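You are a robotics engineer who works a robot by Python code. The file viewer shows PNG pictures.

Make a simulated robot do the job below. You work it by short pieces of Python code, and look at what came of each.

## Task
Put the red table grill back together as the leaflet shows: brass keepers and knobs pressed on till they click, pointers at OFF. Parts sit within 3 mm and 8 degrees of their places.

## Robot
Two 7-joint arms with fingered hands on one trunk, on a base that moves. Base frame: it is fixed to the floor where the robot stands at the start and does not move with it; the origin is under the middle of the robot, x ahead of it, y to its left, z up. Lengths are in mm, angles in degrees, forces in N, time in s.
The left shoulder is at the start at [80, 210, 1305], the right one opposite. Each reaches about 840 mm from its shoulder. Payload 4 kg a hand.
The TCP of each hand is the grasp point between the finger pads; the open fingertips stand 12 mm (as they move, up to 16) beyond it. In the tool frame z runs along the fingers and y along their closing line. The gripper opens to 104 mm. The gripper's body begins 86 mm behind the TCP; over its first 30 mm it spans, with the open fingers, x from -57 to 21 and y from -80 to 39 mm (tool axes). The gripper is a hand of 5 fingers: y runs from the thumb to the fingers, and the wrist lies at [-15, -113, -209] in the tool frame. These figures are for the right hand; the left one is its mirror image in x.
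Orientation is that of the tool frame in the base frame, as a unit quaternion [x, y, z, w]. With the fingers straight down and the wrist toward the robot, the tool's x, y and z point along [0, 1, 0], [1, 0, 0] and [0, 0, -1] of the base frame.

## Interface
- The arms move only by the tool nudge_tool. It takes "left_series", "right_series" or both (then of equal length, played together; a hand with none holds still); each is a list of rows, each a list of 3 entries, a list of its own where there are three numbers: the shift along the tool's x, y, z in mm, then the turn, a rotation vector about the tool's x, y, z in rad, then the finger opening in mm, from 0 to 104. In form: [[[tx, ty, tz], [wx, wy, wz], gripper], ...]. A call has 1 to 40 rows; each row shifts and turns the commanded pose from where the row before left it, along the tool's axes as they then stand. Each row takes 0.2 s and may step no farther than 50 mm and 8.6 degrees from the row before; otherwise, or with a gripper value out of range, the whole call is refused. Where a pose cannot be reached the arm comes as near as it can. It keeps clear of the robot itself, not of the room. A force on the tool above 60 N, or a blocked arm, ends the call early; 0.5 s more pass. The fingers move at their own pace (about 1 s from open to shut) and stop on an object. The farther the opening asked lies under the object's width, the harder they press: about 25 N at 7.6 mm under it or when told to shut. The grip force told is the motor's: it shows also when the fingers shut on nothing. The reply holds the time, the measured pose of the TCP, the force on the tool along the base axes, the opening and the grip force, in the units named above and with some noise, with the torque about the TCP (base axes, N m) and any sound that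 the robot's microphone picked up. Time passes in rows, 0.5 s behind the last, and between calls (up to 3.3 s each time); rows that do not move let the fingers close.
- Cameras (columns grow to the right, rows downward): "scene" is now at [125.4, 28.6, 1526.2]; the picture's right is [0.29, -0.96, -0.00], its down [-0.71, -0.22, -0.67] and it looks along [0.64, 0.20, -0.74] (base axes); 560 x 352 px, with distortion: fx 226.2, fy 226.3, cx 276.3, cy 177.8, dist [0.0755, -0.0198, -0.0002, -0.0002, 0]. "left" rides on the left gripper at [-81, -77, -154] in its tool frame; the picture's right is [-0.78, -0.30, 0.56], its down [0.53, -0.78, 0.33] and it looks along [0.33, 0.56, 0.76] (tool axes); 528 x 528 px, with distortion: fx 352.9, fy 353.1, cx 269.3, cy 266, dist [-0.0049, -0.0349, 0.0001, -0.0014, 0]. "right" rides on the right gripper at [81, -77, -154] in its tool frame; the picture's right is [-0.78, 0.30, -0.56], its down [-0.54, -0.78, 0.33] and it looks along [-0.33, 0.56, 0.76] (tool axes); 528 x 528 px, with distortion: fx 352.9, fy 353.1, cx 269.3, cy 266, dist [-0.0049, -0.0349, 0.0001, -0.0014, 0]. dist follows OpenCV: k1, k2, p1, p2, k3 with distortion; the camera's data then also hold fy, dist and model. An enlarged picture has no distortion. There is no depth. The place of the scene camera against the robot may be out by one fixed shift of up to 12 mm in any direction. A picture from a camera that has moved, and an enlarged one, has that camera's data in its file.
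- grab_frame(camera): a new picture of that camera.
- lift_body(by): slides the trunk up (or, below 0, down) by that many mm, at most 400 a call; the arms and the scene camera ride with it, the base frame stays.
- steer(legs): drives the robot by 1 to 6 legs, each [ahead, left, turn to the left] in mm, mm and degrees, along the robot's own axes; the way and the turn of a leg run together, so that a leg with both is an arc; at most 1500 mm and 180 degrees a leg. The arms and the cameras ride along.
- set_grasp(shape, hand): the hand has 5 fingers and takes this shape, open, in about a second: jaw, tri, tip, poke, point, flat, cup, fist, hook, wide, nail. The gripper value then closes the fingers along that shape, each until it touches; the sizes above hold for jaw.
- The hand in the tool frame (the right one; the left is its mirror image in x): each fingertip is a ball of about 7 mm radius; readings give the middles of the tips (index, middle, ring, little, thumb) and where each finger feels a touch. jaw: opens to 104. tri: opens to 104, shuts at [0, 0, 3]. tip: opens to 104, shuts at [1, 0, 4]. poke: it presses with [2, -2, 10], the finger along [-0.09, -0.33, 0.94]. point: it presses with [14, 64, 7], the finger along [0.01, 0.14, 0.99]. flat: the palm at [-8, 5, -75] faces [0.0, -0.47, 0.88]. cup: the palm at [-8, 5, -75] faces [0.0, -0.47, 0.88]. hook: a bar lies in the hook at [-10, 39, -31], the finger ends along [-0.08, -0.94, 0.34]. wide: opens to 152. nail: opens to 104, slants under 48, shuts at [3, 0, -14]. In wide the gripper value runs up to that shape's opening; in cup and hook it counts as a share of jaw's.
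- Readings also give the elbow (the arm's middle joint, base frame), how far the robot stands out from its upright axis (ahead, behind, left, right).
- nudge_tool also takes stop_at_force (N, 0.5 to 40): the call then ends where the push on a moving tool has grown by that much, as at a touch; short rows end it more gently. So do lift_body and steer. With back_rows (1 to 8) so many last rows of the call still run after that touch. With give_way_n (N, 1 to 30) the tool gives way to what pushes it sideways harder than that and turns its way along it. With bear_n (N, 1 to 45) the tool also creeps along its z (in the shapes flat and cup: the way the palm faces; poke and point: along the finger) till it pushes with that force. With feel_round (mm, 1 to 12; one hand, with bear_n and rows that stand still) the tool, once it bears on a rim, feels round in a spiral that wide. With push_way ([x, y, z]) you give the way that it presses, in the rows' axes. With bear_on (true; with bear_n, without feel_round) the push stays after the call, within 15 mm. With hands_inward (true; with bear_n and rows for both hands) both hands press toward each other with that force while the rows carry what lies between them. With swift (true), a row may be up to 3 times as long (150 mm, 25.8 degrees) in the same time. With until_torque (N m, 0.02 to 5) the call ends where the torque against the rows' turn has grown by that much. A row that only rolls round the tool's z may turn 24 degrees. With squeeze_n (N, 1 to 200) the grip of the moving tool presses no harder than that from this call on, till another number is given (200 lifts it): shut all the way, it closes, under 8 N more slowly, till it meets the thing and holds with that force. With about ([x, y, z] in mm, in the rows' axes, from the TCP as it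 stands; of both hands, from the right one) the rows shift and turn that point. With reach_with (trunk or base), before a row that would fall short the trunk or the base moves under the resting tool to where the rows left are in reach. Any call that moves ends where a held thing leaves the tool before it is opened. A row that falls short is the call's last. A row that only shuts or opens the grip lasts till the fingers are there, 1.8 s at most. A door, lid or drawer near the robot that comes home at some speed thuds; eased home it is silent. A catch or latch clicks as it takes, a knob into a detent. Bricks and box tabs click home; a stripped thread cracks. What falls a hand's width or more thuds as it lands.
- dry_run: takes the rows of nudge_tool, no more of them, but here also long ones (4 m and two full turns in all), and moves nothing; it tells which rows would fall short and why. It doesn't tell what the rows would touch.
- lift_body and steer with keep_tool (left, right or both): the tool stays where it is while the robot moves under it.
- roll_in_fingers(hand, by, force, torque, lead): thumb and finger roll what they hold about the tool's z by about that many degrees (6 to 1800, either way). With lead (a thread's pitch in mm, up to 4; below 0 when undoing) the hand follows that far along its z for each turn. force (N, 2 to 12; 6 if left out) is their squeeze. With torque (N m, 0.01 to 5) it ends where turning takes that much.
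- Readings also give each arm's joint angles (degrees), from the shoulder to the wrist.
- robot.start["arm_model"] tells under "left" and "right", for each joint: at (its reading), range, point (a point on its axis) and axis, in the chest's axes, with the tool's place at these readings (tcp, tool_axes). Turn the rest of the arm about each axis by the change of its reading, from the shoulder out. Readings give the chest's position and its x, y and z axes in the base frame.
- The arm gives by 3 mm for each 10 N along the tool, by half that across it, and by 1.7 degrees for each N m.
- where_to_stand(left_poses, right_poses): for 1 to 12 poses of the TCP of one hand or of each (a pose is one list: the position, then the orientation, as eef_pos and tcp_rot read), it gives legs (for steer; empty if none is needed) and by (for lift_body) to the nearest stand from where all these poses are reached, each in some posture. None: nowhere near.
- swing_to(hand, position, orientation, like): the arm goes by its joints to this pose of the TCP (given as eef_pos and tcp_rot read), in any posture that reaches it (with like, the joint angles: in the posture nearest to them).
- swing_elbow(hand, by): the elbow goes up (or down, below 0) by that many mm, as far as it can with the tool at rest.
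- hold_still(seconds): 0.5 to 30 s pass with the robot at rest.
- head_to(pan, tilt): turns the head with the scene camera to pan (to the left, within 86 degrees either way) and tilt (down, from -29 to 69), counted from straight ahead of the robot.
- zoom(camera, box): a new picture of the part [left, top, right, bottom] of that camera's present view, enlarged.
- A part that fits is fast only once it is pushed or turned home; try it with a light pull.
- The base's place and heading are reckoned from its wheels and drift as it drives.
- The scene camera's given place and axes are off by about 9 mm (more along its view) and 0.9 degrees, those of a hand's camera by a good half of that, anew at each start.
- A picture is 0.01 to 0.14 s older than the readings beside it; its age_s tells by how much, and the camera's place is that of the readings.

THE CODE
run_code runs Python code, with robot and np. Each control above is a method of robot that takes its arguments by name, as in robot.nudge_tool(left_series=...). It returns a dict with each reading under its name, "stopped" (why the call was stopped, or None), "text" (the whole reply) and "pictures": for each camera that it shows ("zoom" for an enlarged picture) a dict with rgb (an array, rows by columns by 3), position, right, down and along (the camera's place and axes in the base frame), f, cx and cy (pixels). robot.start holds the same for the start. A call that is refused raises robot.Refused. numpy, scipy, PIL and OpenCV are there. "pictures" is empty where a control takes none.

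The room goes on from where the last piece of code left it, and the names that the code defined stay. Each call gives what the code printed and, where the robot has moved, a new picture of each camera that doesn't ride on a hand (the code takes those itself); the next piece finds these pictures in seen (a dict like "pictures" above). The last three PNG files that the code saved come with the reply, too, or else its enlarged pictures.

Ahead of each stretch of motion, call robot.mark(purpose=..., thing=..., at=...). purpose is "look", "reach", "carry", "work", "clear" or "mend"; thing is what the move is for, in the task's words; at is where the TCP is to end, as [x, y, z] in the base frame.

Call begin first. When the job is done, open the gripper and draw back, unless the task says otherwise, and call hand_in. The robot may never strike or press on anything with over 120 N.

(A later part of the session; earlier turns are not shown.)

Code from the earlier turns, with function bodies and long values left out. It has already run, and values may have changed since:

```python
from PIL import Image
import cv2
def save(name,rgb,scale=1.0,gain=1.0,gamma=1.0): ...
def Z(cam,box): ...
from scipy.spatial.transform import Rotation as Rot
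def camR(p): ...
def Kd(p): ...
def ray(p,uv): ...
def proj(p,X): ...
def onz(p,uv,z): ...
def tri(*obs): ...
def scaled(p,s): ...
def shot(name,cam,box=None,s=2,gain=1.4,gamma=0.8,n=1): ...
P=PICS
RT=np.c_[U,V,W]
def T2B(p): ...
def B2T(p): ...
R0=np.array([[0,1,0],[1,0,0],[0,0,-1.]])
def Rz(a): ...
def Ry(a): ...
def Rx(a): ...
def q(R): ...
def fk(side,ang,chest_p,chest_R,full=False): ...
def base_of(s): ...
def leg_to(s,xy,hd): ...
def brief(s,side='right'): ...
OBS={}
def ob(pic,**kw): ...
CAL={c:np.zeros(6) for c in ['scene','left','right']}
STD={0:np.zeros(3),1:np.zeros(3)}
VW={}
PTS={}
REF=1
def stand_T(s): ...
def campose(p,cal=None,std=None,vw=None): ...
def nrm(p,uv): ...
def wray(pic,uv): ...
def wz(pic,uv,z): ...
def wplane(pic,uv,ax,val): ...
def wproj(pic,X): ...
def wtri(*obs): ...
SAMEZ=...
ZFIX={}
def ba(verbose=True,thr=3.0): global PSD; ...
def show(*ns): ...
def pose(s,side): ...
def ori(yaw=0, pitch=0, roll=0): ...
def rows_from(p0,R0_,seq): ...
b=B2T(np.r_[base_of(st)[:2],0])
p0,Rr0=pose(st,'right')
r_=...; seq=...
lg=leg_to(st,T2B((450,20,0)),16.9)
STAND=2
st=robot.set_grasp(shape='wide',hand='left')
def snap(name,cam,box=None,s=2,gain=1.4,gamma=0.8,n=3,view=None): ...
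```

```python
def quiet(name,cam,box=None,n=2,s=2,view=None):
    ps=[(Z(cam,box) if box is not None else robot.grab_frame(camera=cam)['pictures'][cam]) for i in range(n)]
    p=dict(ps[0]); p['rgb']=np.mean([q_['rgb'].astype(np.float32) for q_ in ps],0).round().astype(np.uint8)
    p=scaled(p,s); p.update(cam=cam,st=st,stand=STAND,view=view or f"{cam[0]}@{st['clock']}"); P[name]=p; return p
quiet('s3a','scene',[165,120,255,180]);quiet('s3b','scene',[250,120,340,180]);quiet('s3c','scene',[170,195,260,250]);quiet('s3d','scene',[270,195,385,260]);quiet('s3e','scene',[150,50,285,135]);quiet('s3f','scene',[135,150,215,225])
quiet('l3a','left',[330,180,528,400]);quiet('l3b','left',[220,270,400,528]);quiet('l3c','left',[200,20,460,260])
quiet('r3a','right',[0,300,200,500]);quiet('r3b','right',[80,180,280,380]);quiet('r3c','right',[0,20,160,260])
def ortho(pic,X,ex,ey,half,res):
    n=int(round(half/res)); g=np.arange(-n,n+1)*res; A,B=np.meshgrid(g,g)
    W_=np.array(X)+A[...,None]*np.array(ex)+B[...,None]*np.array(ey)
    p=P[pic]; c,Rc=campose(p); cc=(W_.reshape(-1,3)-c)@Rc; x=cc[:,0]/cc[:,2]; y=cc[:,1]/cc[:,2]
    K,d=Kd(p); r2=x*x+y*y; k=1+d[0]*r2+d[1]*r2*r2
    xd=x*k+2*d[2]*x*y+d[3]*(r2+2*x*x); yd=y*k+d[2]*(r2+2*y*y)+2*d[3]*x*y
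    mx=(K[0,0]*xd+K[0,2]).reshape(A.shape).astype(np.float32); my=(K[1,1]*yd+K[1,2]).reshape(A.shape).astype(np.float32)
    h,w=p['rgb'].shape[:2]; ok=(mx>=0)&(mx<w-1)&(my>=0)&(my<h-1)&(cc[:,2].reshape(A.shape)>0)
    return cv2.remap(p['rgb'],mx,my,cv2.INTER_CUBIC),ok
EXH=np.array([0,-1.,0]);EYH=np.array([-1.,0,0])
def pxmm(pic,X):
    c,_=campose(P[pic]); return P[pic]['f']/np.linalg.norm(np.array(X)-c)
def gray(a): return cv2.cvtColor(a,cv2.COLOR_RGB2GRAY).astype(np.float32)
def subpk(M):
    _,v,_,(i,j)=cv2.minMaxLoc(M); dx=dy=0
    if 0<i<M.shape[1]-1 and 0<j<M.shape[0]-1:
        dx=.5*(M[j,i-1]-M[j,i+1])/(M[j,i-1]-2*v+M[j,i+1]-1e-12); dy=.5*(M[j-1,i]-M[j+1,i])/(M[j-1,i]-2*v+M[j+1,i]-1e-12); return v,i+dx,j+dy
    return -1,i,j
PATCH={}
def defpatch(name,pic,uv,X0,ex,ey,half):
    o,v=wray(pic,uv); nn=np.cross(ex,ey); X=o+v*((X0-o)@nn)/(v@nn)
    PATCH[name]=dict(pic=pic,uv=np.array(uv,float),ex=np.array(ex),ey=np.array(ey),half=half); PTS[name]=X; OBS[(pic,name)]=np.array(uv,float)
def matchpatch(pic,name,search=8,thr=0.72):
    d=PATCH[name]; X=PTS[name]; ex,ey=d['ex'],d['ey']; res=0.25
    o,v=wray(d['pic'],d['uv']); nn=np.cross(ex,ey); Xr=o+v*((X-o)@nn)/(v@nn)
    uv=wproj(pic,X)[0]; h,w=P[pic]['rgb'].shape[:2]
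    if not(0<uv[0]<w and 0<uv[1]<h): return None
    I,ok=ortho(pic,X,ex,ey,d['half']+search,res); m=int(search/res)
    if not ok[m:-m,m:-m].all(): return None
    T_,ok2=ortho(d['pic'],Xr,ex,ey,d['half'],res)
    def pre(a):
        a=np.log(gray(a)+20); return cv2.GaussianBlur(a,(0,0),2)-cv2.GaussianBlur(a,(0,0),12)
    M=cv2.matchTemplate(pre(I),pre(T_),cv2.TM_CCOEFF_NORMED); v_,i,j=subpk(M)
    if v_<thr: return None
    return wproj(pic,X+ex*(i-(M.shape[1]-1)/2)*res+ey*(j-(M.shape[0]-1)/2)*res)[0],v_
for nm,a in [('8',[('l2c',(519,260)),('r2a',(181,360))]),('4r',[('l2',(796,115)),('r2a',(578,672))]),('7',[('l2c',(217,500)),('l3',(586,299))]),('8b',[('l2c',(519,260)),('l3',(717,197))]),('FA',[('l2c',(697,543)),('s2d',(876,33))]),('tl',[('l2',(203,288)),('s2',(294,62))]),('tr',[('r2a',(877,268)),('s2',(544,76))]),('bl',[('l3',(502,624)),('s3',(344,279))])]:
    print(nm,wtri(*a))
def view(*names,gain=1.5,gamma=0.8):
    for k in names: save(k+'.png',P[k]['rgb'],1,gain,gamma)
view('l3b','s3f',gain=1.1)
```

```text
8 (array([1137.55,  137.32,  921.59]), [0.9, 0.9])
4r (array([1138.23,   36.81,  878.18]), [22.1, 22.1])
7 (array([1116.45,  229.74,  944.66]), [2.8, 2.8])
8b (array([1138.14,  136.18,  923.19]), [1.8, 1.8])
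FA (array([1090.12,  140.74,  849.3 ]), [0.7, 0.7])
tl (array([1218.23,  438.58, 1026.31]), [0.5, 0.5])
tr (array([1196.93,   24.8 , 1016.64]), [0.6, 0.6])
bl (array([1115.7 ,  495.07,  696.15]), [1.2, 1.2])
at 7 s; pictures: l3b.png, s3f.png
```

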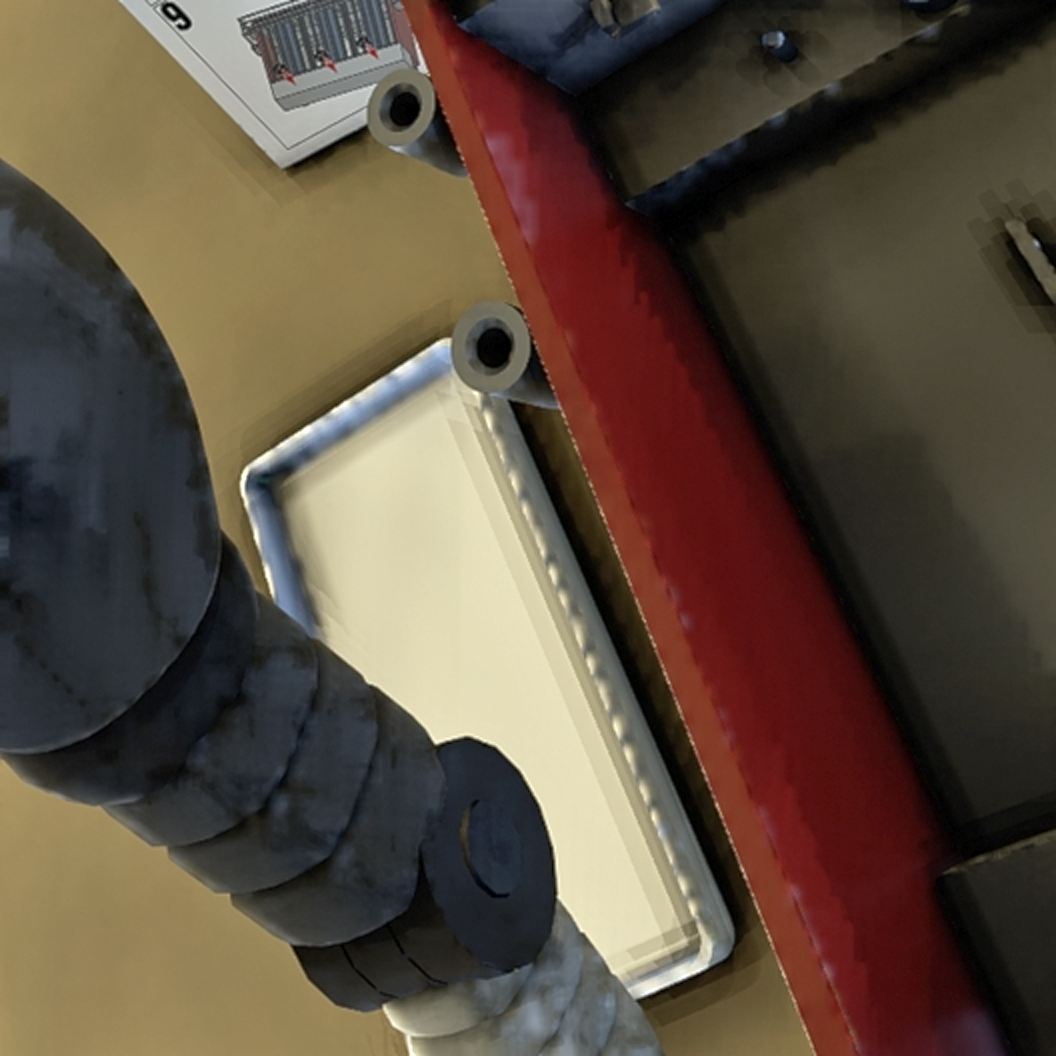

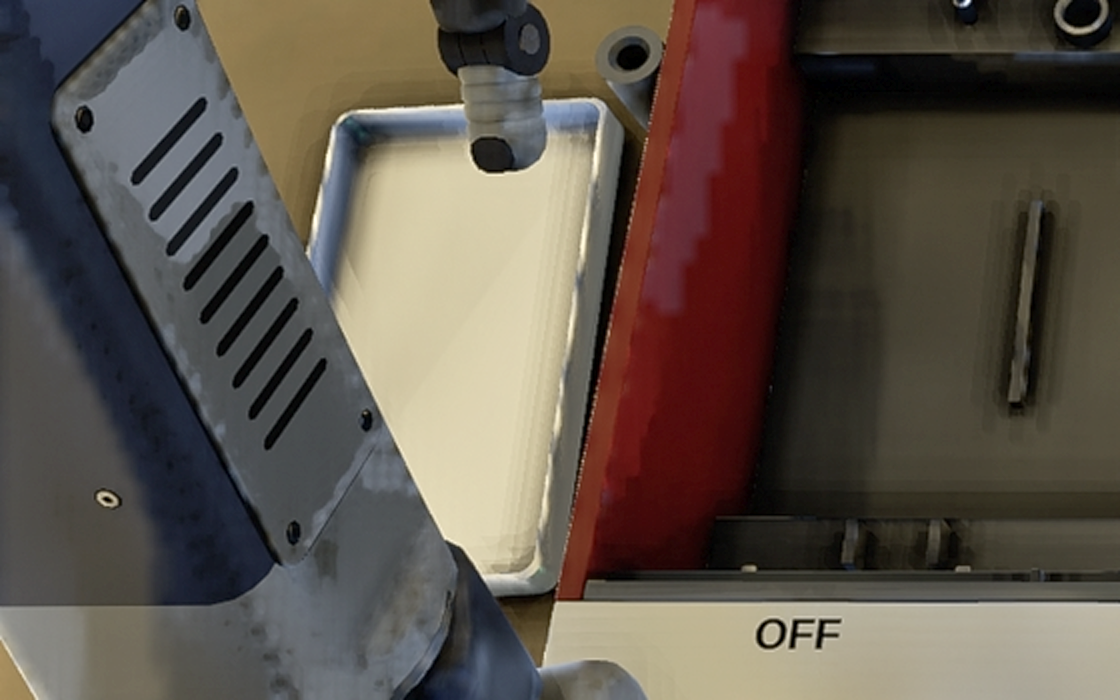

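```python
Q=np.array([[1218.2,438.6,1026.3],[1196.9,24.8,1016.6],[1137.5,137.3,921.6],[1090.1,140.7,849.3]])
u_,s_,vt=np.linalg.svd(Q-Q.mean(0)); LN=vt[2]*np.sign(vt[2][2]); LX=np.cross(LN,[0,0,1.]); LX/=np.linalg.norm(LX); LX*=-np.sign(LX[1]); LY=np.cross(LX,LN); LY*=-np.sign(LY[2]); LC=Q.mean(0)
print(LN,LX,LY,(Q-LC)@LN)
for nm,uv in dict(Lf8=(545,275),Lf7=(235,520),LfFA=(600,640),Lf3=(60,250),Lfg3=(290,270),Lfg8=(800,320),Lfg7=(480,560),Lfg6=(200,760),Lfi8=(840,80)).items():
    defpatch(nm,'l2c',uv,LC,LX,LY,16 if nm!='LfFA' else 9)
for nm,uv in dict(Lf4=(350,70),Lfg4=(440,380),Lfi4=(690,350)).items(): defpatch(nm,'r2a',uv,LC,LX,LY,16)
for nm,uv in dict(LfT=(270,340),LfG=(390,235),Lfg2=(480,300),Lfg5=(452,480),Lf9=(490,560)).items(): defpatch(nm,'l3',uv,LC,LX,LY,18)
PZ=np.array([0,0,922.5])
defpatch('offL','l2a',(397,722),PZ,EXH,EYH,14);defpatch('hiL','l2a',(292,993),PZ,EXH,EYH,14)
defpatch('offR','s2e',(140,163),PZ,EXH,EYH,14);defpatch('loR','s2e',(144,363),PZ,EXH,EYH,14)
for nm,uv in dict(offM=(558,504),hiM=(480,560),loM=(551,617),hiR=(751,559),loL=(276,617)).items(): defpatch(nm,'s2a',uv,PZ,EXH,EYH,14)
SAMEZ.append(['offL','hiL','loL','offM','hiM','loM','offR','hiR','loR','gFR','gBR','gBL']); SAMEZ[3]=['slRF','slRB','slLF','slLB'] if False else SAMEZ[3]; SAMEZ[2].append('slLB')
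def ringfit(pic,X,radii,search=4.0,res=0.1):
    uv=wproj(pic,X)[0]; h,w=P[pic]['rgb'].shape[:2]
    if not(0<uv[0]<w and 0<uv[1]<h): return None
    Rm=max(radii)+1.5; I,ok=ortho(pic,X,EXH,EYH,Rm+search,res); m=int(search/res)
    if not ok[m:-m,m:-m].all(): return None
    a=cv2.GaussianBlur(np.sqrt(gray(I)+5),(0,0),2.5); gx=cv2.Sobel(a,cv2.CV_32F,1,0);gy=cv2.Sobel(a,cv2.CV_32F,0,1)
    mag=np.sqrt(gx**2+gy**2); s=np.percentile(mag,85)+1e-6; k=np.tanh(mag/s)/(mag+1e-6)**2
    A=(gx*gx-gy*gy)*k; B=2*gx*gy*k
    n=int(round(Rm/res)); g=np.arange(-n,n+1)*res; xx,yy=np.meshgrid(g,g); rr=np.hypot(xx,yy)+1e-9
    Wt=sum(np.exp(-(rr-r)**2/(2*0.2**2))/r for r in radii); Wt/=Wt.sum()
    M=cv2.matchTemplate(A.astype(np.float32),(Wt*(xx*xx-yy*yy)/rr**2).astype(np.float32),cv2.TM_CCORR)+cv2.matchTemplate(B.astype(np.float32),(Wt*2*xx*yy/rr**2).astype(np.float32),cv2.TM_CCORR)
    v_,i,j=subpk(M); d=EXH*(i-(M.shape[1]-1)/2)*res+EYH*(j-(M.shape[0]-1)/2)*res
    return wproj(pic,X+d)[0],v_,d
for nm in ['slRF','soR']:
    print(nm,[(r,round(ringfit('r2b',PTS[nm],[r],1.5)[1],2)) for r in np.arange(4,13.1,.5) if ringfit('r2b',PTS[nm],[r],1.5)])
ob('l3b',slLB=(402,109),slLF=(491,347)); ob('s3f',slLF=(630,55),soL=(1082,13)); ob('l3',gBL=(560,533),soL=(819,524)); ob('r3',gBR=(259,716),soR=(135,782),slRB=(243,793),slRF=(160,953),piR=(55,740),k1=(451,751),t2rB=(384,684))
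ob('s3',gBR=(637,256),gBL=(386,256),gFR=(658,488))
ba(False)
def automatch(pics,search=8,rs=3):
    out=[]
    for k in pics:
        for nm in PATCH:
            if PATCH[nm]['pic']==k: continue
            if pxmm(k,PTS[nm])<1.3: continue
            m=matchpatch(k,nm,search)
            if m: OBS[(k,nm)]=m[0]; out.append(f'{k}:{nm}')
    return out
print(len(automatch([k for k in P],10))); ba(); print(len(automatch([k for k in P],4))); ba()
```

```text
[-0.83  0.03  0.55] [-0.04 -1.    0.  ] [-0.55  0.02 -0.83] [-0.03 -0.08  0.25 -0.14]
slRF [(np.float64(4.0), 0.43), (np.float64(4.5), 0.78), (np.float64(5.0), 0.91), (np.float64(5.5), 0.58), (np.float64(6.0), 0.56), (np.float64(6.5), 0.38), (np.float64(7.0), 0.58), (np.float64(7.5), 0.35), (np.float64(8.0), 0.27), (np.float64(8.5), -1), (np.float64(9.0), -1), (np.float64(9.5), 0.3), (np.float64(10.0), 0.33), (np.float64(10.5), 0.35), (np.float64(11.0), 0.45), (np.float64(11.5), 0.34), (np.float64(12.0), 0.29), (np.float64(12.5), -1), (np.float64(13.0), -1)]
soR [(np.float64(4.0), -1), (np.float64(4.5), -1), (np.float64(5.0), -1), (np.float64(5.5), -1), (np.float64(6.0), 0.39), (np.float64(6.5), 0.61), (np.float64(7.0), 0.63), (np.float64(7.5), 0.6), (np.float64(8.0), -1), (np.float64(8.5), 0.56), (np.float64(9.0), 0.54), (np.float64(9.5), 0.6), (np.float64(10.0), 0.94), (np.float64(10.5), 0.56), (np.float64(11.0), 0.39), (np.float64(11.5), -1), (np.float64(12.0), -1), (np.float64(12.5), -1), (np.float64(13.0), -1)]
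rms px 0.8827054958710251 n 168
  out l0a t1rL [-4.24 -2.56]
  out r0a ig1 [ 1.65 -3.44]
  out s2a gLb [1.73 2.74]
  out s2e ig3 [ 2.31 -4.06]
Traceback (most recent call last):
  File "code21", line 41, in <module>
    print(len(automatch([k for k in P],10))); ba(); print(len(automatch([k for k in P],4))); ba()
              ~~~~~~~~~^^^^^^^^^^^^^^^^^^^
  File "code21", line 37, in automatch
    if pxmm(k,PTS[nm])<1.3: continue
       ~~~~^^^^^^^^^^^
  File "code20", line 20, in pxmm
    c,_=campose(P[pic]); return P[pic]['f']/np.linalg.norm(np.array(X)-c)
        ~~~~~~~^^^^^^^^
  File "code15", line 43, in campose
    e=cal[p['cam']]+vw.get(p['view'],0)
                           ~^^^^^^^^
KeyError: 'view'
at 7 s; pictures: none, as the robot has not moved
```

```python
print([k for k in P if 'view' not in P[k]])
for k in list(P):
    if 'view' not in P[k]: P.pop(k)
RINGS={'slRF':[5,11],'slRB':[5,11],'slLF':[5,11],'slLB':[5,11],'soL':[10],'soM':[10],'soR':[10]}
RINGS={k:([11,7] if k[1]=='l' else [10]) for k in RINGS}
def autorings(pics,search=3,thr=0.5,names=None):
    out=[]
    for k in pics:
        for nm in names or RINGS:
            if nm not in PTS or pxmm(k,PTS[nm])<1.8: continue
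            m=ringfit(k,PTS[nm],RINGS[nm],search)
            if m and m[1]>thr: OBS[(k,nm)]=m[0]; out.append((k,nm,round(m[1],2),m[2][:2].round(1).tolist()))
    return out
print(len(automatch([k for k in P],10))); ba(False,thr=6); print(len(automatch([k for k in P],4))); print(autorings(list(P))); ba()
show('piL','piM','piR','soL','soM','soR','slRF','slRB','slLF','slLB','b1h','gBR','gFR')
```

```text
['l2d']
76
rms px 0.7381181303201537 n 266
74
[('s0b', 'slRF', 0.51, [1.0, 0.3]), ('s0b', 'slRB', 0.55, [0.9, 0.3]), ('l0b', 'slRF', 0.6, [1.1, -0.2]), ('l0b', 'slRB', 0.65, [1.1, -0.3]), ('l0b', 'soM', 0.64, [0.7, 0.4]), ('l0b', 'soR', 0.71, [0.8, -0.2]), ('s0c', 'slRF', 0.51, [1.1, 0.1]), ('s0c', 'slRB', 0.59, [1.1, 0.0]), ('s0c', 'soR', 0.82, [1.0, -0.2]), ('s0d', 'slRB', 0.62, [0.5, -0.0]), ('r2', 'slRF', 0.6, [0.3, 0.4]), ('l2b', 'soL', 0.81, [0.9, 0.4]), ('l2b', 'soM', 0.91, [1.1, -0.1]), ('l2c', 'soL', 0.93, [0.8, 0.2]), ('s2b', 'slLF', 0.54, [0.5, 0.5]), ('r2b', 'slRF', 0.55, [0.2, 0.0]), ('r2b', 'slRB', 0.65, [0.4, -0.0]), ('r2b', 'soR', 0.97, [0.1, 0.1]), ('s2c', 'slRF', 0.72, [0.2, -0.0]), ('s2c', 'slRB', 0.71, [0.1, -0.1]), ('s2c', 'soM', 0.93, [0.6, 0.0]), ('s2c', 'soR', 0.92, [0.3, -0.1]), ('s2d', 'slLF', 0.53, [0.5, 0.5]), ('s2d', 'soL', 0.93, [0.5, 0.2]), ('r2d', 'slRB', 0.7, [0.3, -0.1]), ('r3', 'slRF', 0.58, [0.0, -0.5]), ('r3', 'slRB', 0.64, [0.4, -0.4]), ('s3a', 'slLF', 0.67, [0.7, 0.6]), ('s3a', 'soL', 0.81, [0.8, 0.3]), ('s3b', 'slRF', 0.57, [0.3, -0.0]), ('s3b', 'slRB', 0.57, [0.3, -0.0]), ('s3b', 'soM', 0.9, [0.8, 0.1]), ('s3b', 'soR', 0.91, [0.5, -0.1]), ('s3f', 'slLF', 0.68, [0.7, 0.6]), ('l3a', 'soL', 0.95, [0.4, 0.1]), ('l3b', 'slLF', 0.63, [0.4, 0.6]), ('r3a', 'slRF', 0.53, [-0.1, -0.8]), ('r3a', 'soR', 0.97, [0.1, -0.7])]
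rms px 0.7128989159426492 n 278
  out l0a t1rL [-4.   -2.62]
  out l2b gLb [-2.34 -2.06]
  out r0a ig1 [ 1.83 -3.53]
  out s2a gLb [1.71 2.79]
  out s2e ig3 [ 2.22 -3.83]
scene [ -1.83   1.62 -24.35  -0.82  -1.1    0.16] +- [4.09 3.01 3.23 0.09 0.15 0.18]
left [ 0.2  -0.29 12.79  0.3  -0.63  0.02] +- [2.16 2.19 2.81 0.15 0.12 0.17]
right [  2.37   1.2  -11.39  -0.33  -0.01   0.29] +- [2.72 2.31 2.87 0.13 0.15 0.16]
shift [-1.99  1.06 -0.34] stands {0: array([-3.22, -6.23, -0.42]), 2: array([ 0.21,  0.02, -0.04])}
piL [966.75 237.16 851.04] +- [3.95 2.98 4.94]
piM [966.52 106.37 851.  ] +- [3.9  2.56 4.93]
piR [966.39 -24.3  851.02] +- [3.89 2.67 4.93]
soL [964.18 193.05 847.61] +- [3.89 2.77 4.95]
soM [963.91  62.15 847.6 ] +- [3.86 2.53 4.95]
soR [963.43 -69.01 847.72] +- [3.88 2.81 4.95]
slRF [ 900.6  -108.93  923.3 ] +- [3.42 2.86 4.39]
slRB [ 971.42 -109.26  923.29] +- [3.93 2.96 4.39]
slLF [901.84 322.24 923.24] +- [3.5  3.38 4.4 ]
Traceback (most recent call last):
  File "code22", line 16, in <module>
    show('piL','piM','piR','soL','soM','soR','slRF','slRB','slLF','slLB','b1h','gBR','gFR')
    ~~~~^^^^^^^^^^^^^^^^^^^^^^^^^^^^^^^^^^^^^^^^^^^^^^^^^^^^^^^^^^^^^^^^^^^^^^^^^^^^^^^^^^^
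  File "code15", line 125, in show
    for n in (ns or sorted(PTS)): print(n,PTS[n],'+-',PSD.get(n))
                                          ~~~^^^
KeyError: 'slLB'
at 7 s; pictures: none, as the robot has not moved
```

```python
from scipy.spatial.transform import Slerp
def wpose(s,side,stand=None):
    p,R_=pose(s,side); Rs,ts=stand_T(STD[STAND if stand is None else stand]); return Rs@p+ts,Rs@R_
def ypr(R_):
    e=Rot.from_matrix(R_@R0.T).as_euler('ZYX',degrees=True); return np.array([e[0],-e[1],e[2]])
def brief(s=None,side='right'):
    s=s or st; p,R_=wpose(s,side)
    print(f"t={s['clock']} stop={s['stopped']} | {side} W={p} ypr={ypr(R_)} F={B2T(s[side+'_contact_force'])} tq={B2T(s[side+'_wrist_torque'])} w={s[side+'_grip_width']} gf={s[side+'_gripper_force']} J={s[side+'_joint angles']} elb={B2T(s[side+'_elbow']).round()}")
    for k in s:
        if k not in robot.start and (side in k or not k.startswith(('left','right'))): print('   +',k,':',s[k])
GR={'left':152.,'right':104.}
def plan(side,wps,g=None,step=42.,astep=7.5,rnd=40.,n=None,ease=True,s=None,gfrac=(0,1)):
    p0,R0_=wpose(s or st,side); ps=[p0];Rs=[R0_]
    for w in wps:
        if isinstance(w,tuple) and len(w)==2: ps.append(np.array(w[0],float)); Rs.append(w[1])
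        else: ps.append(np.array(w,float)); Rs.append(Rs[-1])
    ps=np.array(ps); rot=Rot.from_matrix(np.array(Rs))
    L=[max(np.linalg.norm(ps[i+1]-ps[i])/step,np.degrees((rot[i].inv()*rot[i+1]).magnitude())/astep,1e-3) for i in range(len(ps)-1)]
    cs=np.r_[0,np.cumsum(L)]; tot=cs[-1]; sl=Slerp(cs,rot)
    def at(t):
        t=np.clip(t,0,tot); d=min(rnd/step,t,tot-t); tt=np.clip(t+d*np.linspace(-1,1,9),0,tot)
        return np.array([np.interp(tt,cs,ps[:,k]).mean() for k in range(3)]),sl(tt).mean().as_matrix()
    N=n or int(np.ceil(tot+(1.5 if ease and tot>1 else 0)))
    w=np.ones(N)
    if ease and N>=3: w[0]=0.5; w[-1]=0.3; w[-2]=0.7 if N>3 else 1
    ts=np.cumsum(w)/w.sum()*tot
    g0=GR[side]; g1=g0 if g is None else g
    seq=[]
    for i,t in enumerate(ts):
        f=np.clip(((i+1)/N-gfrac[0])/(gfrac[1]-gfrac[0]),0,1)
        seq.append((*at(t),g0+(g1-g0)*f))
    return rows_from(p0,R0_,seq)
def run(left=None,right=None,**kw):
    global st
    a={}
    if left is not None: a['left_series']=left
    if right is not None: a['right_series']=right
    st=robot.nudge_tool(**a,**kw)
    for sd,rw in (('left',left),('right',right)):
        if rw is not None: GR[sd]=rw[-1][2]; brief(st,sd)
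    return st
def dry(side,rows):
    t=robot.dry_run(**{side+'_series':rows})['text'].split('\n')[0]; return t
def go(side,wps,g=None,kw={},**pk):
    rows=plan(side,wps,g,**pk); t=dry(side,rows)
    if not t.startswith('every row'): raise RuntimeError(t)
    return run(**{side:rows},**kw)
def mark(purpose,thing,at):
    Rs,ts=stand_T(STD[STAND]); robot.mark(purpose=purpose,thing=thing,at=T2B(Rs.T@(np.array(at,float)-ts)).round(1).tolist())
brief(st,'left')
Rt=ori(-86.5)
print(dry('left',plan('left',[((863,430,1010),ori(-70)),((863,446,900),Rt),((863,446,762),Rt)])))
mark('reach','drip tray (step 2)',(863,446,765))
go('left',[((863,430,1010),ori(-70)),((863,446,900),Rt)])
snap('l4','left',None,gain=1.1);snap('s4','scene',[110,130,230,230],gain=1.2)
```

```text
t=7.0 stop=None | left W=[ 854.35  261.4  1084.3 ] ypr=[-0.2  -0.09 -0.07] F=[-0.62  0.71  0.6 ] tq=[ 0.01 -0.03 -0.02] w=148.3 gf=0.0 J=[25.8, 22.6, -15.3, 131.1, 12.9, -115.4, -0.2] elb=[ 619.  282. 1021.]
every row is in reach
t=10.8 stop=None | left W=[863.6  445.18 902.8 ] ypr=[-86.1    0.18  -0.27] F=[-0.37 -0.2   0.6 ] tq=[-0.   -0.01 -0.04] w=151.5 gf=0.1 J=[67.7, 46.4, -49.8, 57.5, 68.5, -105.2, -108.4] elb=[ 597.  432. 1095.]
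   + left joints allow a turn about the tool's z of : [80.0, -210.0]
at 11 s; pictures: scene, l4.png, s4.png
```

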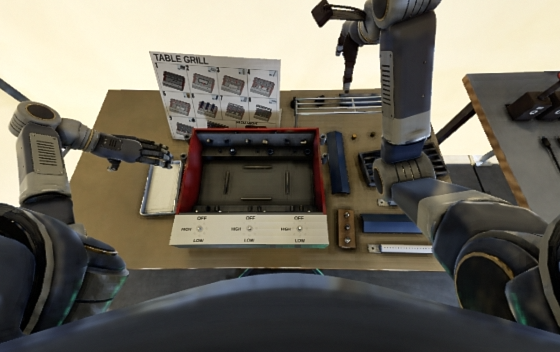

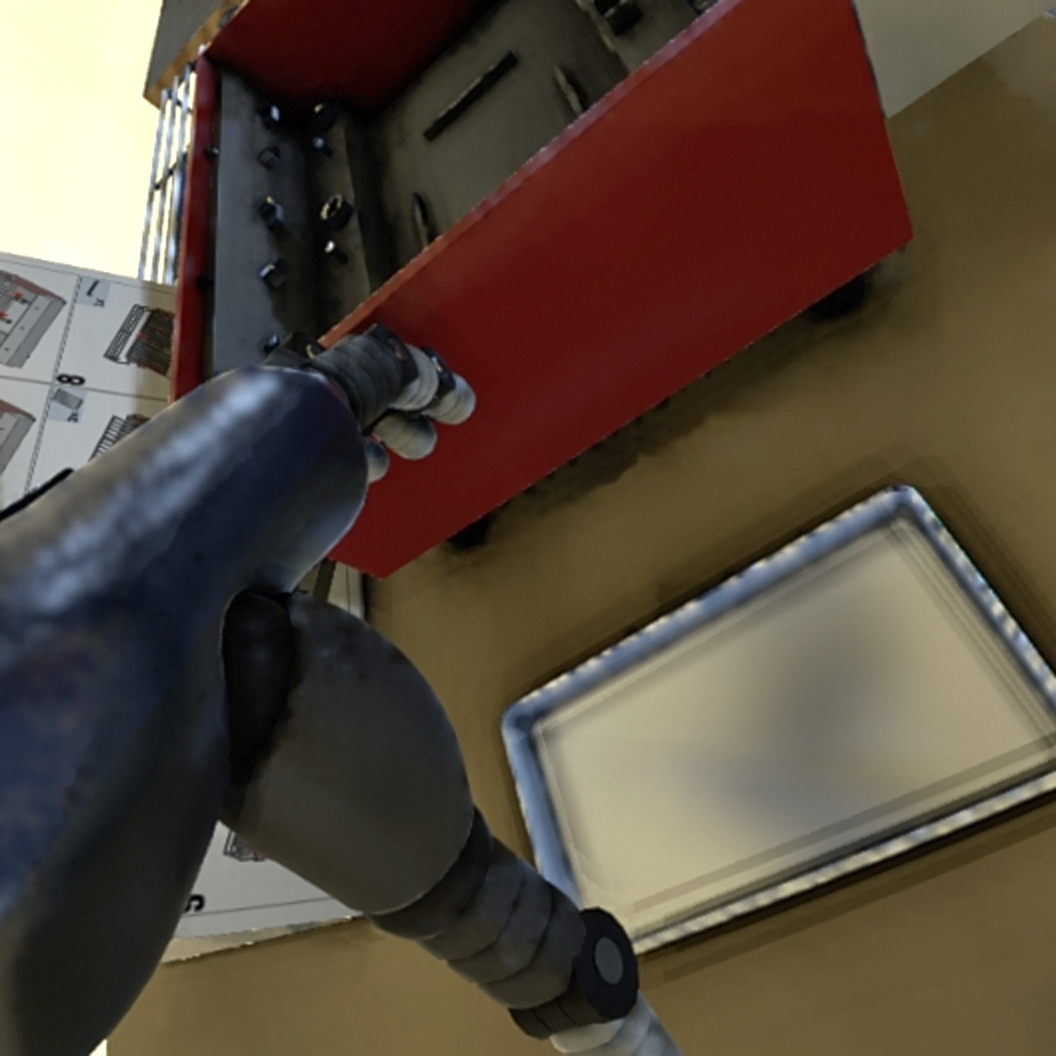

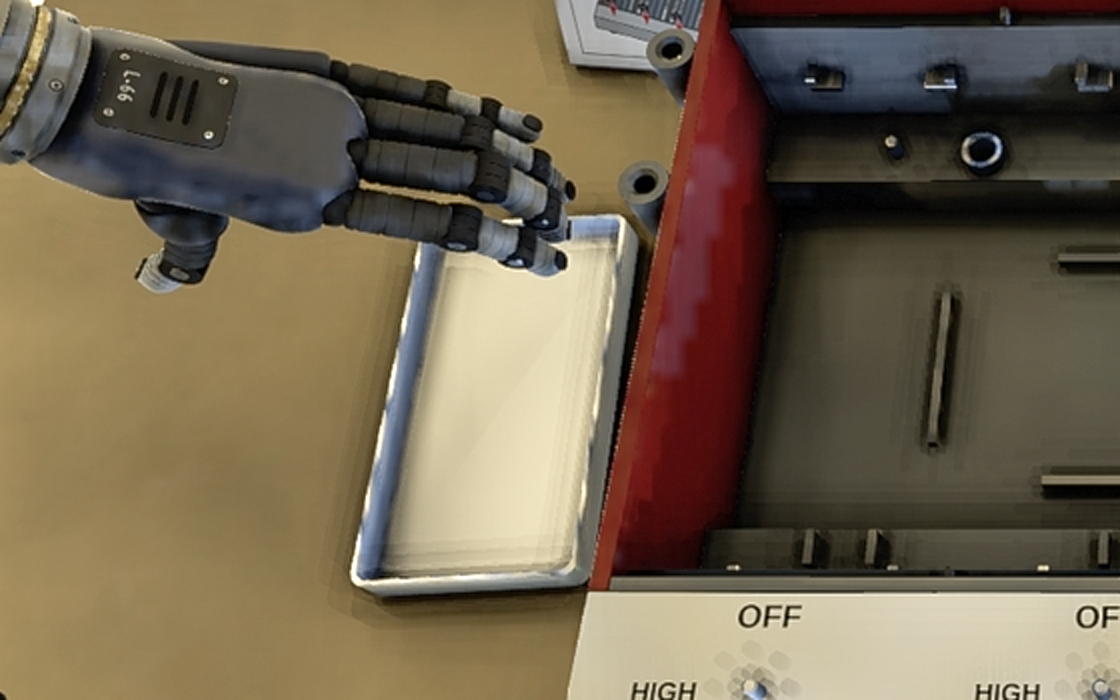

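```python
import inspect
quiet('l4a','left',[0,110,130,270]);quiet('l4b','left',[80,0,300,200]);quiet('l4c','left',[240,230,528,490])
quiet('s4a','scene',[130,150,200,225]);quiet('s4b','scene',[160,70,290,140]);quiet('s4c','scene',[170,200,330,255])
FS={'scene':0.,'left':0.,'right':0.}
def Kd(p,fs=True):
    k=1+(FS.get(p.get('cam'),0.) if fs else 0)/100
    K=np.array([[p['f']*k,0,p['cx']],[0,p.get('fy',p['f'])*k,p['cy']],[0,0,1]],float)
    return K,np.array(p.get('dist',np.zeros(5)),float)
def nrm0(p,uv):
    K,d=Kd(p,False); return cv2.undistortPointsIter(np.array(uv,float).reshape(-1,1,2),K,d,None,None,(3,50,1e-9)).reshape(-1,2)
SAMEZ=[['piL','piM','piR'],['soL','soM','soR'],['slRF','slRB','slLF','slLB'],['k1','k2','k3'],['ig1','ig2','ig3'],['spL','spR','spM'],['b1h','b2h','b1c','b2c'],['t1rL','t1rR','t2rF','t2rB'],['rkFL','rkBL','rkFR','rkBR'],['gBkL','gBkR','gLb','gLf','gFrL'],['offL','hiL','loL','offM','hiM','loM','offR','hiR','loR','gFR']]
def ba(verbose=True,thr=3.5,recent=None):
    names={}
    for (pic,n) in OBS: names.setdefault(n,set()).add(P[pic]['view'])
    pts=[n for n in names if len(names[n])>=2]; pi={n:i for i,n in enumerate(pts)}
    for n in pts:
        if n not in PTS: PTS[n]=wtri(*[(pic,uv) for (pic,m),uv in OBS.items() if m==n])[0]
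    byp={}
    for (pic,n),uv in OBS.items():
        if n in pi: byp.setdefault(pic,[]).append((pi[n],uv))
    pics=sorted(byp); views=sorted({P[k]['view'] for k in pics}); stands=sorted({P[k]['stand'] for k in pics}-{REF})
    data={k:([a for a,_ in byp[k]],nrm0(P[k],[b_ for _,b_ in byp[k]])) for k in pics}
    nS=24; nV=nS+3*len(stands); nP=nV+6*len(views); cams=['scene','left','right']
    x0=np.r_[CAL['scene'],CAL['left'],CAL['right'],CAL['shift'],[FS[c] for c in cams],np.ravel([STD.get(s,np.zeros(3)) for s in stands]),np.ravel([VW.get(v,np.zeros(6)) for v in views]),np.ravel([PTS[n] for n in pts])]
    sig=np.r_[[6,6,20,.7,.7,.7],[3.5,3.5,10,.45,.45,.45]*2,[5,5,5],[.5,.5,.5],[15,15,1.5]*len(stands),[.4,.4,.4,.07,.07,.07]*len(views)]
    def unpack(x):
        return ({'scene':x[:6],'left':x[6:12],'right':x[12:18],'shift':x[18:21],'fs':dict(zip(cams,x[21:24]))},{**{s:x[nS+3*i:nS+3*i+3] for i,s in enumerate(stands)},REF:np.zeros(3)},{v:x[nV+6*i:nV+6*i+6] for i,v in enumerate(views)},x[nP:].reshape(-1,3))
    def picres(k,cal,std,vw,X):
        c,Rc=campose(P[k],cal,std,vw); idx,m=data[k]; cc=(X[idx]-c)@Rc
        return ((cc[:,:2]/cc[:,2:]*(1+cal['fs'][P[k]['cam']]/100)-m)*P[k]['f']/(1.1*max(1,P[k]['f']/3000)))
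    zg=[[pi[n] for n in g if n in pi] for g in SAMEZ]; zg=[g for g in zg if len(g)>1]
    zf=[(pi[n],z) for n,z in ZFIX.items() if n in pi]
    def f(x):
        cal,std,vw,X=unpack(x)
        return np.concatenate([picres(k,cal,std,vw,X).ravel() for k in pics]+[x[:nP]/sig]+[(X[g,2]-X[g,2].mean())/0.3 for g in zg]+[np.array([(X[i,2]-z)/0.4 for i,z in zf])])
    from scipy.sparse import csr_matrix,diags
    nr=len(f(x0)); Sp=np.zeros((nr,len(x0)),np.int8); r0=0
    for k in pics:
        idx,m=data[k]; n2=2*len(idx); ci=cams.index(P[k]['cam'])
        Sp[r0:r0+n2,6*ci:6*ci+6]=1; Sp[r0:r0+n2,21+ci]=1
        if ci==0: Sp[r0:r0+n2,18:21]=1
        if P[k]['stand'] in stands: j=nS+3*stands.index(P[k]['stand']); Sp[r0:r0+n2,j:j+3]=1
        j=nV+6*views.index(P[k]['view']); Sp[r0:r0+n2,j:j+6]=1
        for a,i in enumerate(idx): Sp[r0+2*a:r0+2*a+2,nP+3*i:nP+3*i+3]=1
        r0+=n2
    nobs=r0
    for j in range(nP): Sp[r0+j,j]=1
    r0+=nP
    for g in zg:
        for i in g: Sp[r0:r0+len(g),nP+3*i+2]=1
        r0+=len(g)
    for i,z in zf: Sp[r0,nP+3*i+2]=1; r0+=1
    from scipy.optimize._numdiff import approx_derivative, group_columns
    Sp=csr_matrix(Sp); grp=group_columns(Sp); x=x0.copy()
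    for it in range(10):
        r_=f(x)
        if it in (0,2,5): J=approx_derivative(f,x,method='2-point',abs_step=1e-4,sparsity=(Sp,grp)).tocsr()
        w=np.ones(nr); e=np.repeat(np.linalg.norm(r_[:nobs].reshape(-1,2),axis=1),2)
        w[:nobs]=1/(1+(e/(2.5 if it>1 else 15))**2)
        H=(J.T@diags(w)@J).toarray()+1e-7*np.eye(len(x)); dx=-np.linalg.solve(H,J.T@(w*r_)); x+=dx
        if it>3 and np.abs(dx).max()<0.02: break
    C=np.sqrt(np.diag(np.linalg.inv(H)))
    cal,std,vw,X=unpack(x); FS.update(cal['fs']); CAL.update({k:v.copy() for k,v in cal.items() if k!='fs'}); STD.update({k:v.copy() for k,v in std.items()}); VW.update({k:v.copy() for k,v in vw.items()})
    global PSD; PSD={}
    for i,n in enumerate(pts): PTS[n]=X[i].copy(); PSD[n]=C[nP+3*i:nP+3*i+3]
    r_=f(x); print('rms',np.sqrt(np.mean(r_[:nobs]**2)).round(2),'n',nobs//2)
    for k in pics:
        for i,e in zip(data[k][0],picres(k,cal,std,vw,X)):
            if np.linalg.norm(e)>thr: print('  out',k,pts[i],e); 
            if np.linalg.norm(e)>3*thr: OBS.pop((k,pts[i]))
    if verbose:
        for i,c in enumerate(cams): print(c,CAL[c],'+-',C[6*i:6*i+6],'f%',round(FS[c],2),round(C[21+i],2))
        print('shift',CAL['shift'],'stands',{s:STD[s] for s in stands[-2:]})
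def show(*ns):
    for n in ns:
        if n in PTS: print(n,PTS[n],'+-',PSD.get(n))
for kk in [('l0a','t1rL'),('l2b','gLb'),('r0a','ig1'),('s2a','gLb'),('s2e','ig3')]: OBS.pop(kk)
new=['l4','l4a','l4b','s4','s4a','s4b','s4c']
print(automatch(new,8)); print(autorings(new,4))
ob('l4',piM=(331,246),piR=(317,144),gBR=(197,54))
ba(); show('piL','piM','piR','soM','slRF','b1h','gBR','gFR')
view('l4b',gain=2)
def orthosave(name,items,cen,half,res=0.25,gain=1.3,grid=10):
    ims=[]
    for pic,z in items:
        I,ok=ortho(pic,np.array([cen[0],cen[1],z]),EXH,EYH,max(half),res); I=(np.clip(I/255*gain,0,1)**0.8*255).astype(np.uint8); I[~ok]=0
        n=I.shape[0]//2; hu,hv=int(half[0]/res),int(half[1]/res); I=np.ascontiguousarray(I[n-hu:n+hu+1,n-hv:n+hv+1])
        for k in range(int(np.ceil((cen[0]-half[0])/grid)),int((cen[0]+half[0])//grid)+1):
            y=int(round(hu-(k*grid-cen[0])/res)); cv2.line(I,(0,y),(8,y),(255,255,0),1)
            if k%2==0: cv2.putText(I,str(k*grid),(10,y+4),0,0.38,(255,255,0),1)
        for k in range(int(np.ceil((cen[1]-half[1])/grid)),int((cen[1]+half[1])//grid)+1):
            x=int(round(hv-(k*grid-cen[1])/res)); cv2.line(I,(x,0),(x,8),(255,255,0),1)
            if k%2==0: cv2.putText(I,str(k*grid),(x-12,20),0,0.38,(255,255,0),1)
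        ims.append(I)
    Image.fromarray(np.hstack(ims)).save(name+'.png'); print(f'{name}: tile {ims[0].shape[1]} px wide; u={cen[0]}+({hu}-row)*{res}, v={cen[1]}+({hv}-col)*{res}')
orthosave('o1',[('l4c',782),('s4a',782),('l3b',782)],(863,446),(120,75),res=0.3)
```

```text
['s4:offL', 's4a:offL', 's4b:Lf8', 's4b:Lf7', 's4b:LfFA', 's4b:Lf3', 's4b:Lfg3', 's4b:Lfg8', 's4b:Lfg7', 's4b:Lfg6', 's4b:Lf4', 's4b:Lfg4', 's4b:Lfi4', 's4b:Lfg2', 's4b:Lfg5', 's4b:Lf9', 's4c:offL', 's4c:offR', 's4c:loR', 's4c:offM', 's4c:hiM', 's4c:loM', 's4c:hiR', 's4c:loL']
[('s4', 'slLF', 0.62, [-0.3, 0.2]), ('s4', 'soL', 0.82, [-0.2, 0.3]), ('s4a', 'slLF', 0.63, [-0.3, 0.1])]
rms 0.56 n 305
  out l4 gBR [2.82 4.75]
scene [ -2.82   2.44 -24.57  -0.89  -1.17   0.11] +- [4.07 3.02 3.99 0.09 0.13 0.18] f% -0.05 0.29
left [-1.41  0.83 10.1   0.15 -0.61  0.  ] +- [2.14 1.54 3.02 0.15 0.11 0.17] f% -0.09 0.29
right [ -0.46   2.04 -17.15  -0.27  -0.06   0.23] +- [2.46 1.99 3.   0.14 0.15 0.16] f% 0.37 0.29
shift [-0.21  1.9  -0.58] stands {0: array([ 0.25, -6.51, -0.43]), 2: array([-0.65, -0.11, -0.04])}
piL [961.24 237.82 857.03] +- [1.18 1.57 3.63]
piM [961.04 108.23 857.04] +- [1.27 1.75 3.6 ]
piR [961.24 -21.12 856.92] +- [1.61 2.07 3.62]
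soM [958.57  64.48 853.65] +- [1.46 1.84 3.67]
slRF [ 896.03 -104.94  928.72] +- [1.75 2.23 3.53]
b1h [ 651.84 -261.18  767.21] +- [2.33 2.86 3.79]
gBR [1000.01  -94.04  926.94] +- [1.86 2.28 3.58]
gFR [636.56 -92.79 928.25] +- [1.86 2.26 3.49]
o1: tile 501 px wide; u=863+(400-row)*0.3, v=446+(250-col)*0.3
at 11 s; pictures: l4b.png, o1.png
```

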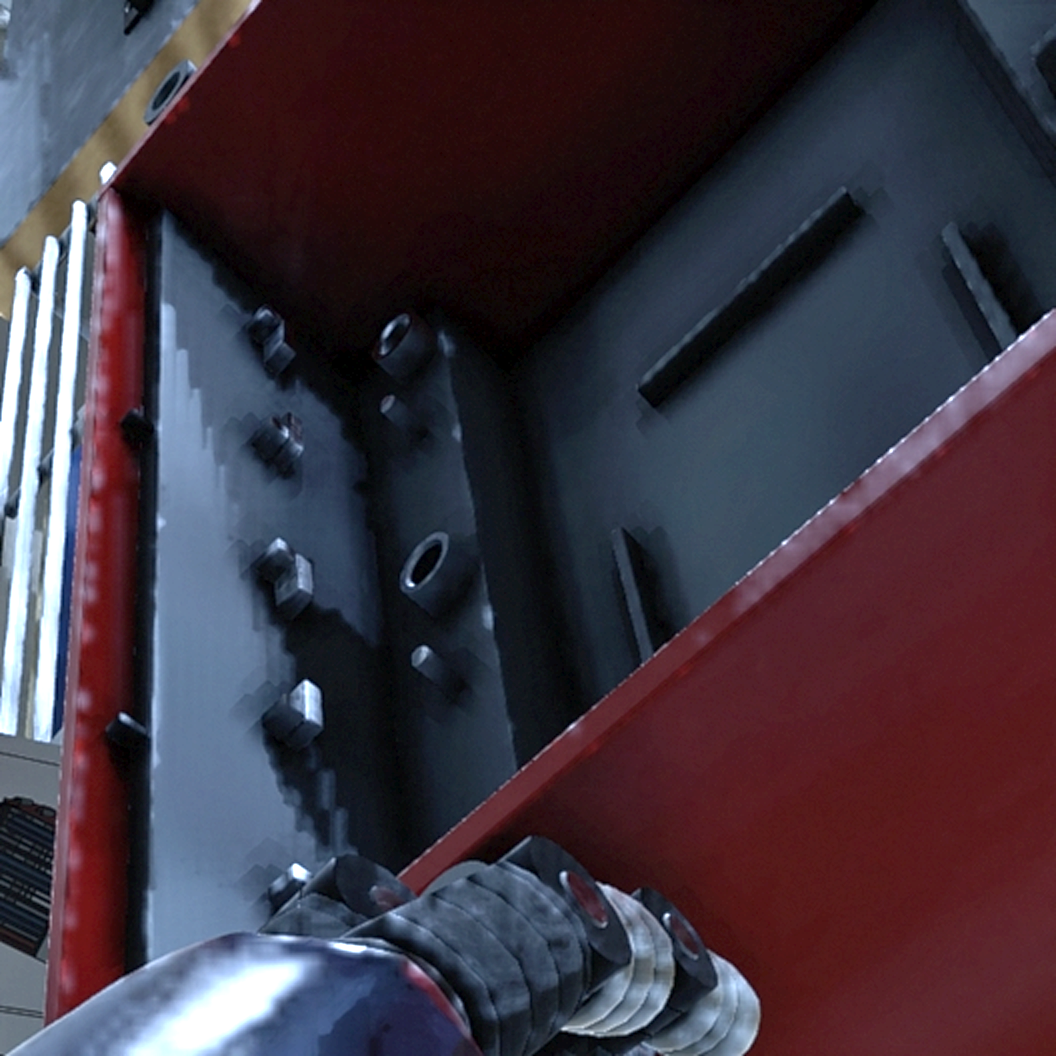

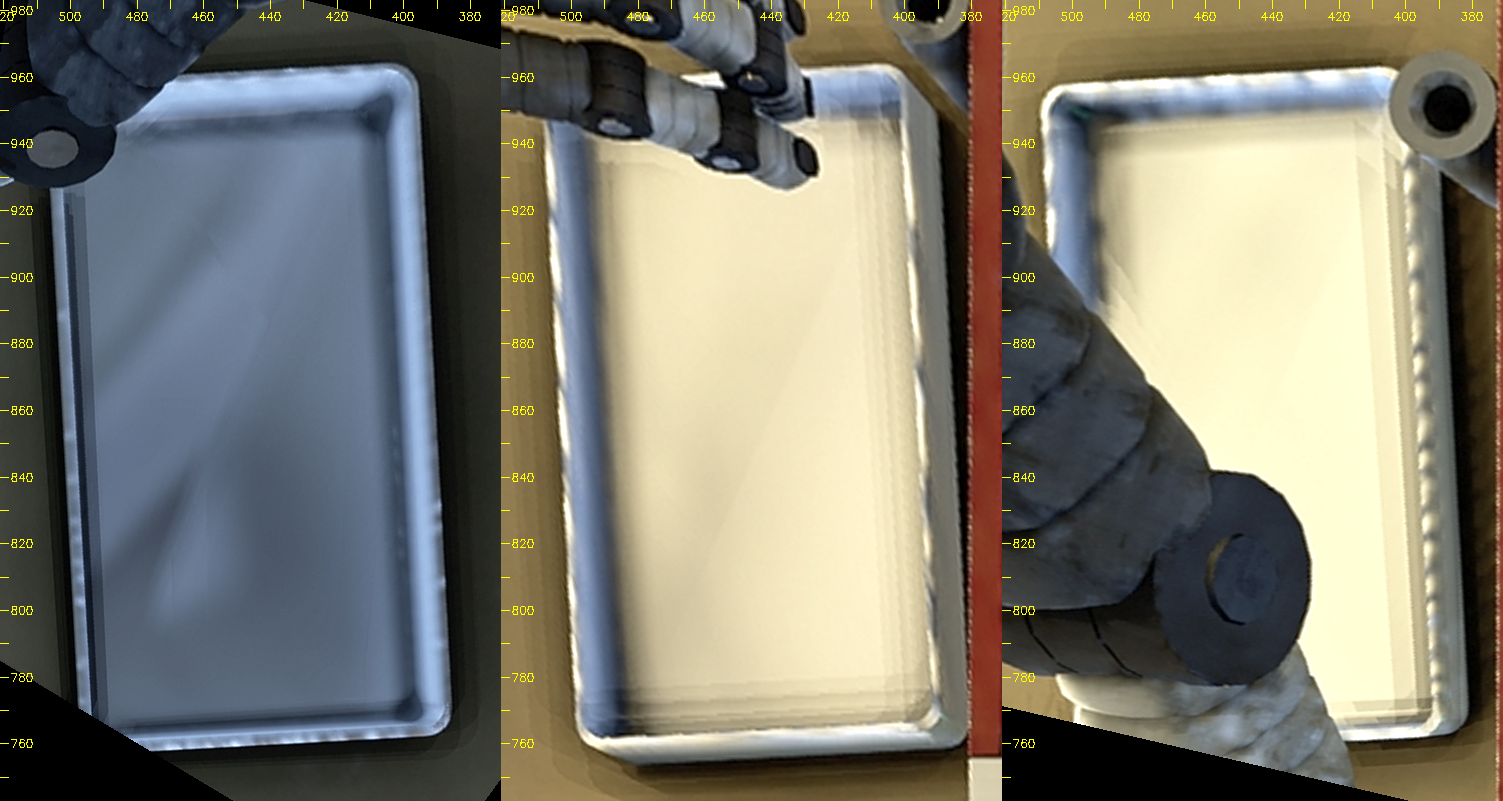

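```python
ob('l4b',piM=(421,655),piR=(388,403),soM=(424,563),soR=(393,335),slRF=(170,91),gBkR=(617,531),gRb=(641,385),gRf=(846,190),gFrR=(948,230))
for k in ('piM','piR','gBR'): OBS.pop(('l4',k))
ob('s2a',gRb=(772,285),gRf=(772,402),gFrR=(683,429)); ob('s2c',gRb=(329,556))
SAMEZ[9]+=['gRb','gRf','gFrR']
print(autorings(['l4b'],2,0.4)); ba(); show('piM','soM','b1h','gBkL','gBkR','gFrL','gFrR','gLb','gLf','gRb','gRf')
def tipsW(s,side,stand=None):
    p,R_=wpose(s,side,stand); return np.array(s[side+'_fingertips'])@R_.T+p
def draw(pic,name=None,balls=[],lines=[],pts=[],crop=None,gain=1.4,sc=1,ret=False):
    I=(np.clip(P[pic]['rgb']/255*gain,0,1)**0.8*255).astype(np.uint8); c,_=campose(P[pic])
    for X,r in balls:
        d=X-c; d/=np.linalg.norm(d); a=np.cross(d,[0.3,0.5,0.1]); a/=np.linalg.norm(a); b_=np.cross(d,a); t=np.linspace(0,2*np.pi,40)
        cv2.polylines(I,[(wproj(pic,X+r*(np.outer(np.cos(t),a)+np.outer(np.sin(t),b_)))*16).astype(np.int32)],True,(0,255,0),1,cv2.LINE_AA,4)
    for L in lines: cv2.polylines(I,[(wproj(pic,np.array(L,float))*16).astype(np.int32)],False,(0,255,0),1,cv2.LINE_AA,4)
    for X in pts:
        u=wproj(pic,X)[0]; cv2.drawMarker(I,(int(round(u[0])),int(round(u[1]))),(255,0,255),cv2.MARKER_CROSS,10,1)
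    if crop: I=I[crop[1]:crop[3],crop[0]:crop[2]]
    if sc!=1: I=cv2.resize(I,None,fx=sc,fy=sc,interpolation=cv2.INTER_AREA if sc<1 else cv2.INTER_CUBIC)
    if ret: return I
    Image.fromarray(I).save((name or pic)+'.png')
def tile(name,ims):
    h=max(i.shape[0] for i in ims); Image.fromarray(np.hstack([np.pad(i,((0,h-i.shape[0]),(0,4),(0,0))) for i in ims])).save(name+'.png')
def tb(k,side): return [(x,7) for x in tipsW(P[k]['st'],side,P[k]['stand'])]
tile('t1',[draw('l2',balls=tb('l2','left'),crop=(380,400,580,600),sc=2,ret=True),draw('l2',balls=tb('l2','left'),crop=(530,820,730,1020),sc=2,ret=True),draw('s4a',balls=tb('s4a','left'),crop=(380,0,780,400),ret=True)])
tile('t2',[draw('r2',balls=tb('r2','right'),crop=(530,400,730,600),sc=2,ret=True),draw('r2',balls=tb('r2','right'),crop=(400,740,600,940),sc=2,ret=True),draw('s3',balls=tb('s3','right'),crop=(640,70,760,200),sc=3,ret=True)])
```

```text
[('l4b', 'soM', 0.74, [1.0, -1.8])]
rms 8.72 n 315
  out l4b slRF [ 136.28 -170.78]
scene [ -2.52   1.99 -24.39  -0.93  -1.18   0.14] +- [4.04 3.   3.93 0.09 0.13 0.18] f% -0.02 0.29
left [-1.11  0.26 10.01  0.11 -0.58  0.05] +- [2.03 1.47 2.82 0.14 0.1  0.17] f% -0.11 0.29
right [ -0.14   2.34 -16.56  -0.32  -0.1    0.25] +- [2.27 1.82 2.91 0.14 0.14 0.16] f% 0.34 0.29
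shift [-0.4   1.68 -0.69] stands {0: array([ 0.65, -6.4 , -0.43]), 2: array([-0.68, -0.14, -0.04])}
piM [960.93 107.75 856.89] +- [1.1  1.38 3.47]
soM [958.18  63.98 853.81] +- [1.22 1.49 3.49]
b1h [ 651.61 -261.22  767.24] +- [2.24 2.56 3.65]
gBkL [915.58 157.12 820.89] +- [1.02 1.26 3.53]
gBkR [915.01  58.47 820.83] +- [1.19 1.49 3.52]
gFrL [798.2  157.22 820.87] +- [1.01 1.25 3.53]
gFrR [797.94  58.32 820.62] +- [1.34 1.56 3.52]
gLb [901.72 211.42 813.08] +- None
gLf [817.52 211.88 820.82] +- [0.93 1.16 3.53]
gRb [895.26   4.31 821.04] +- [1.36 1.65 3.53]
gRf [816.22   4.88 820.91] +- [1.44 1.74 3.53]
at 11 s; pictures: t1.png, t2.png
```

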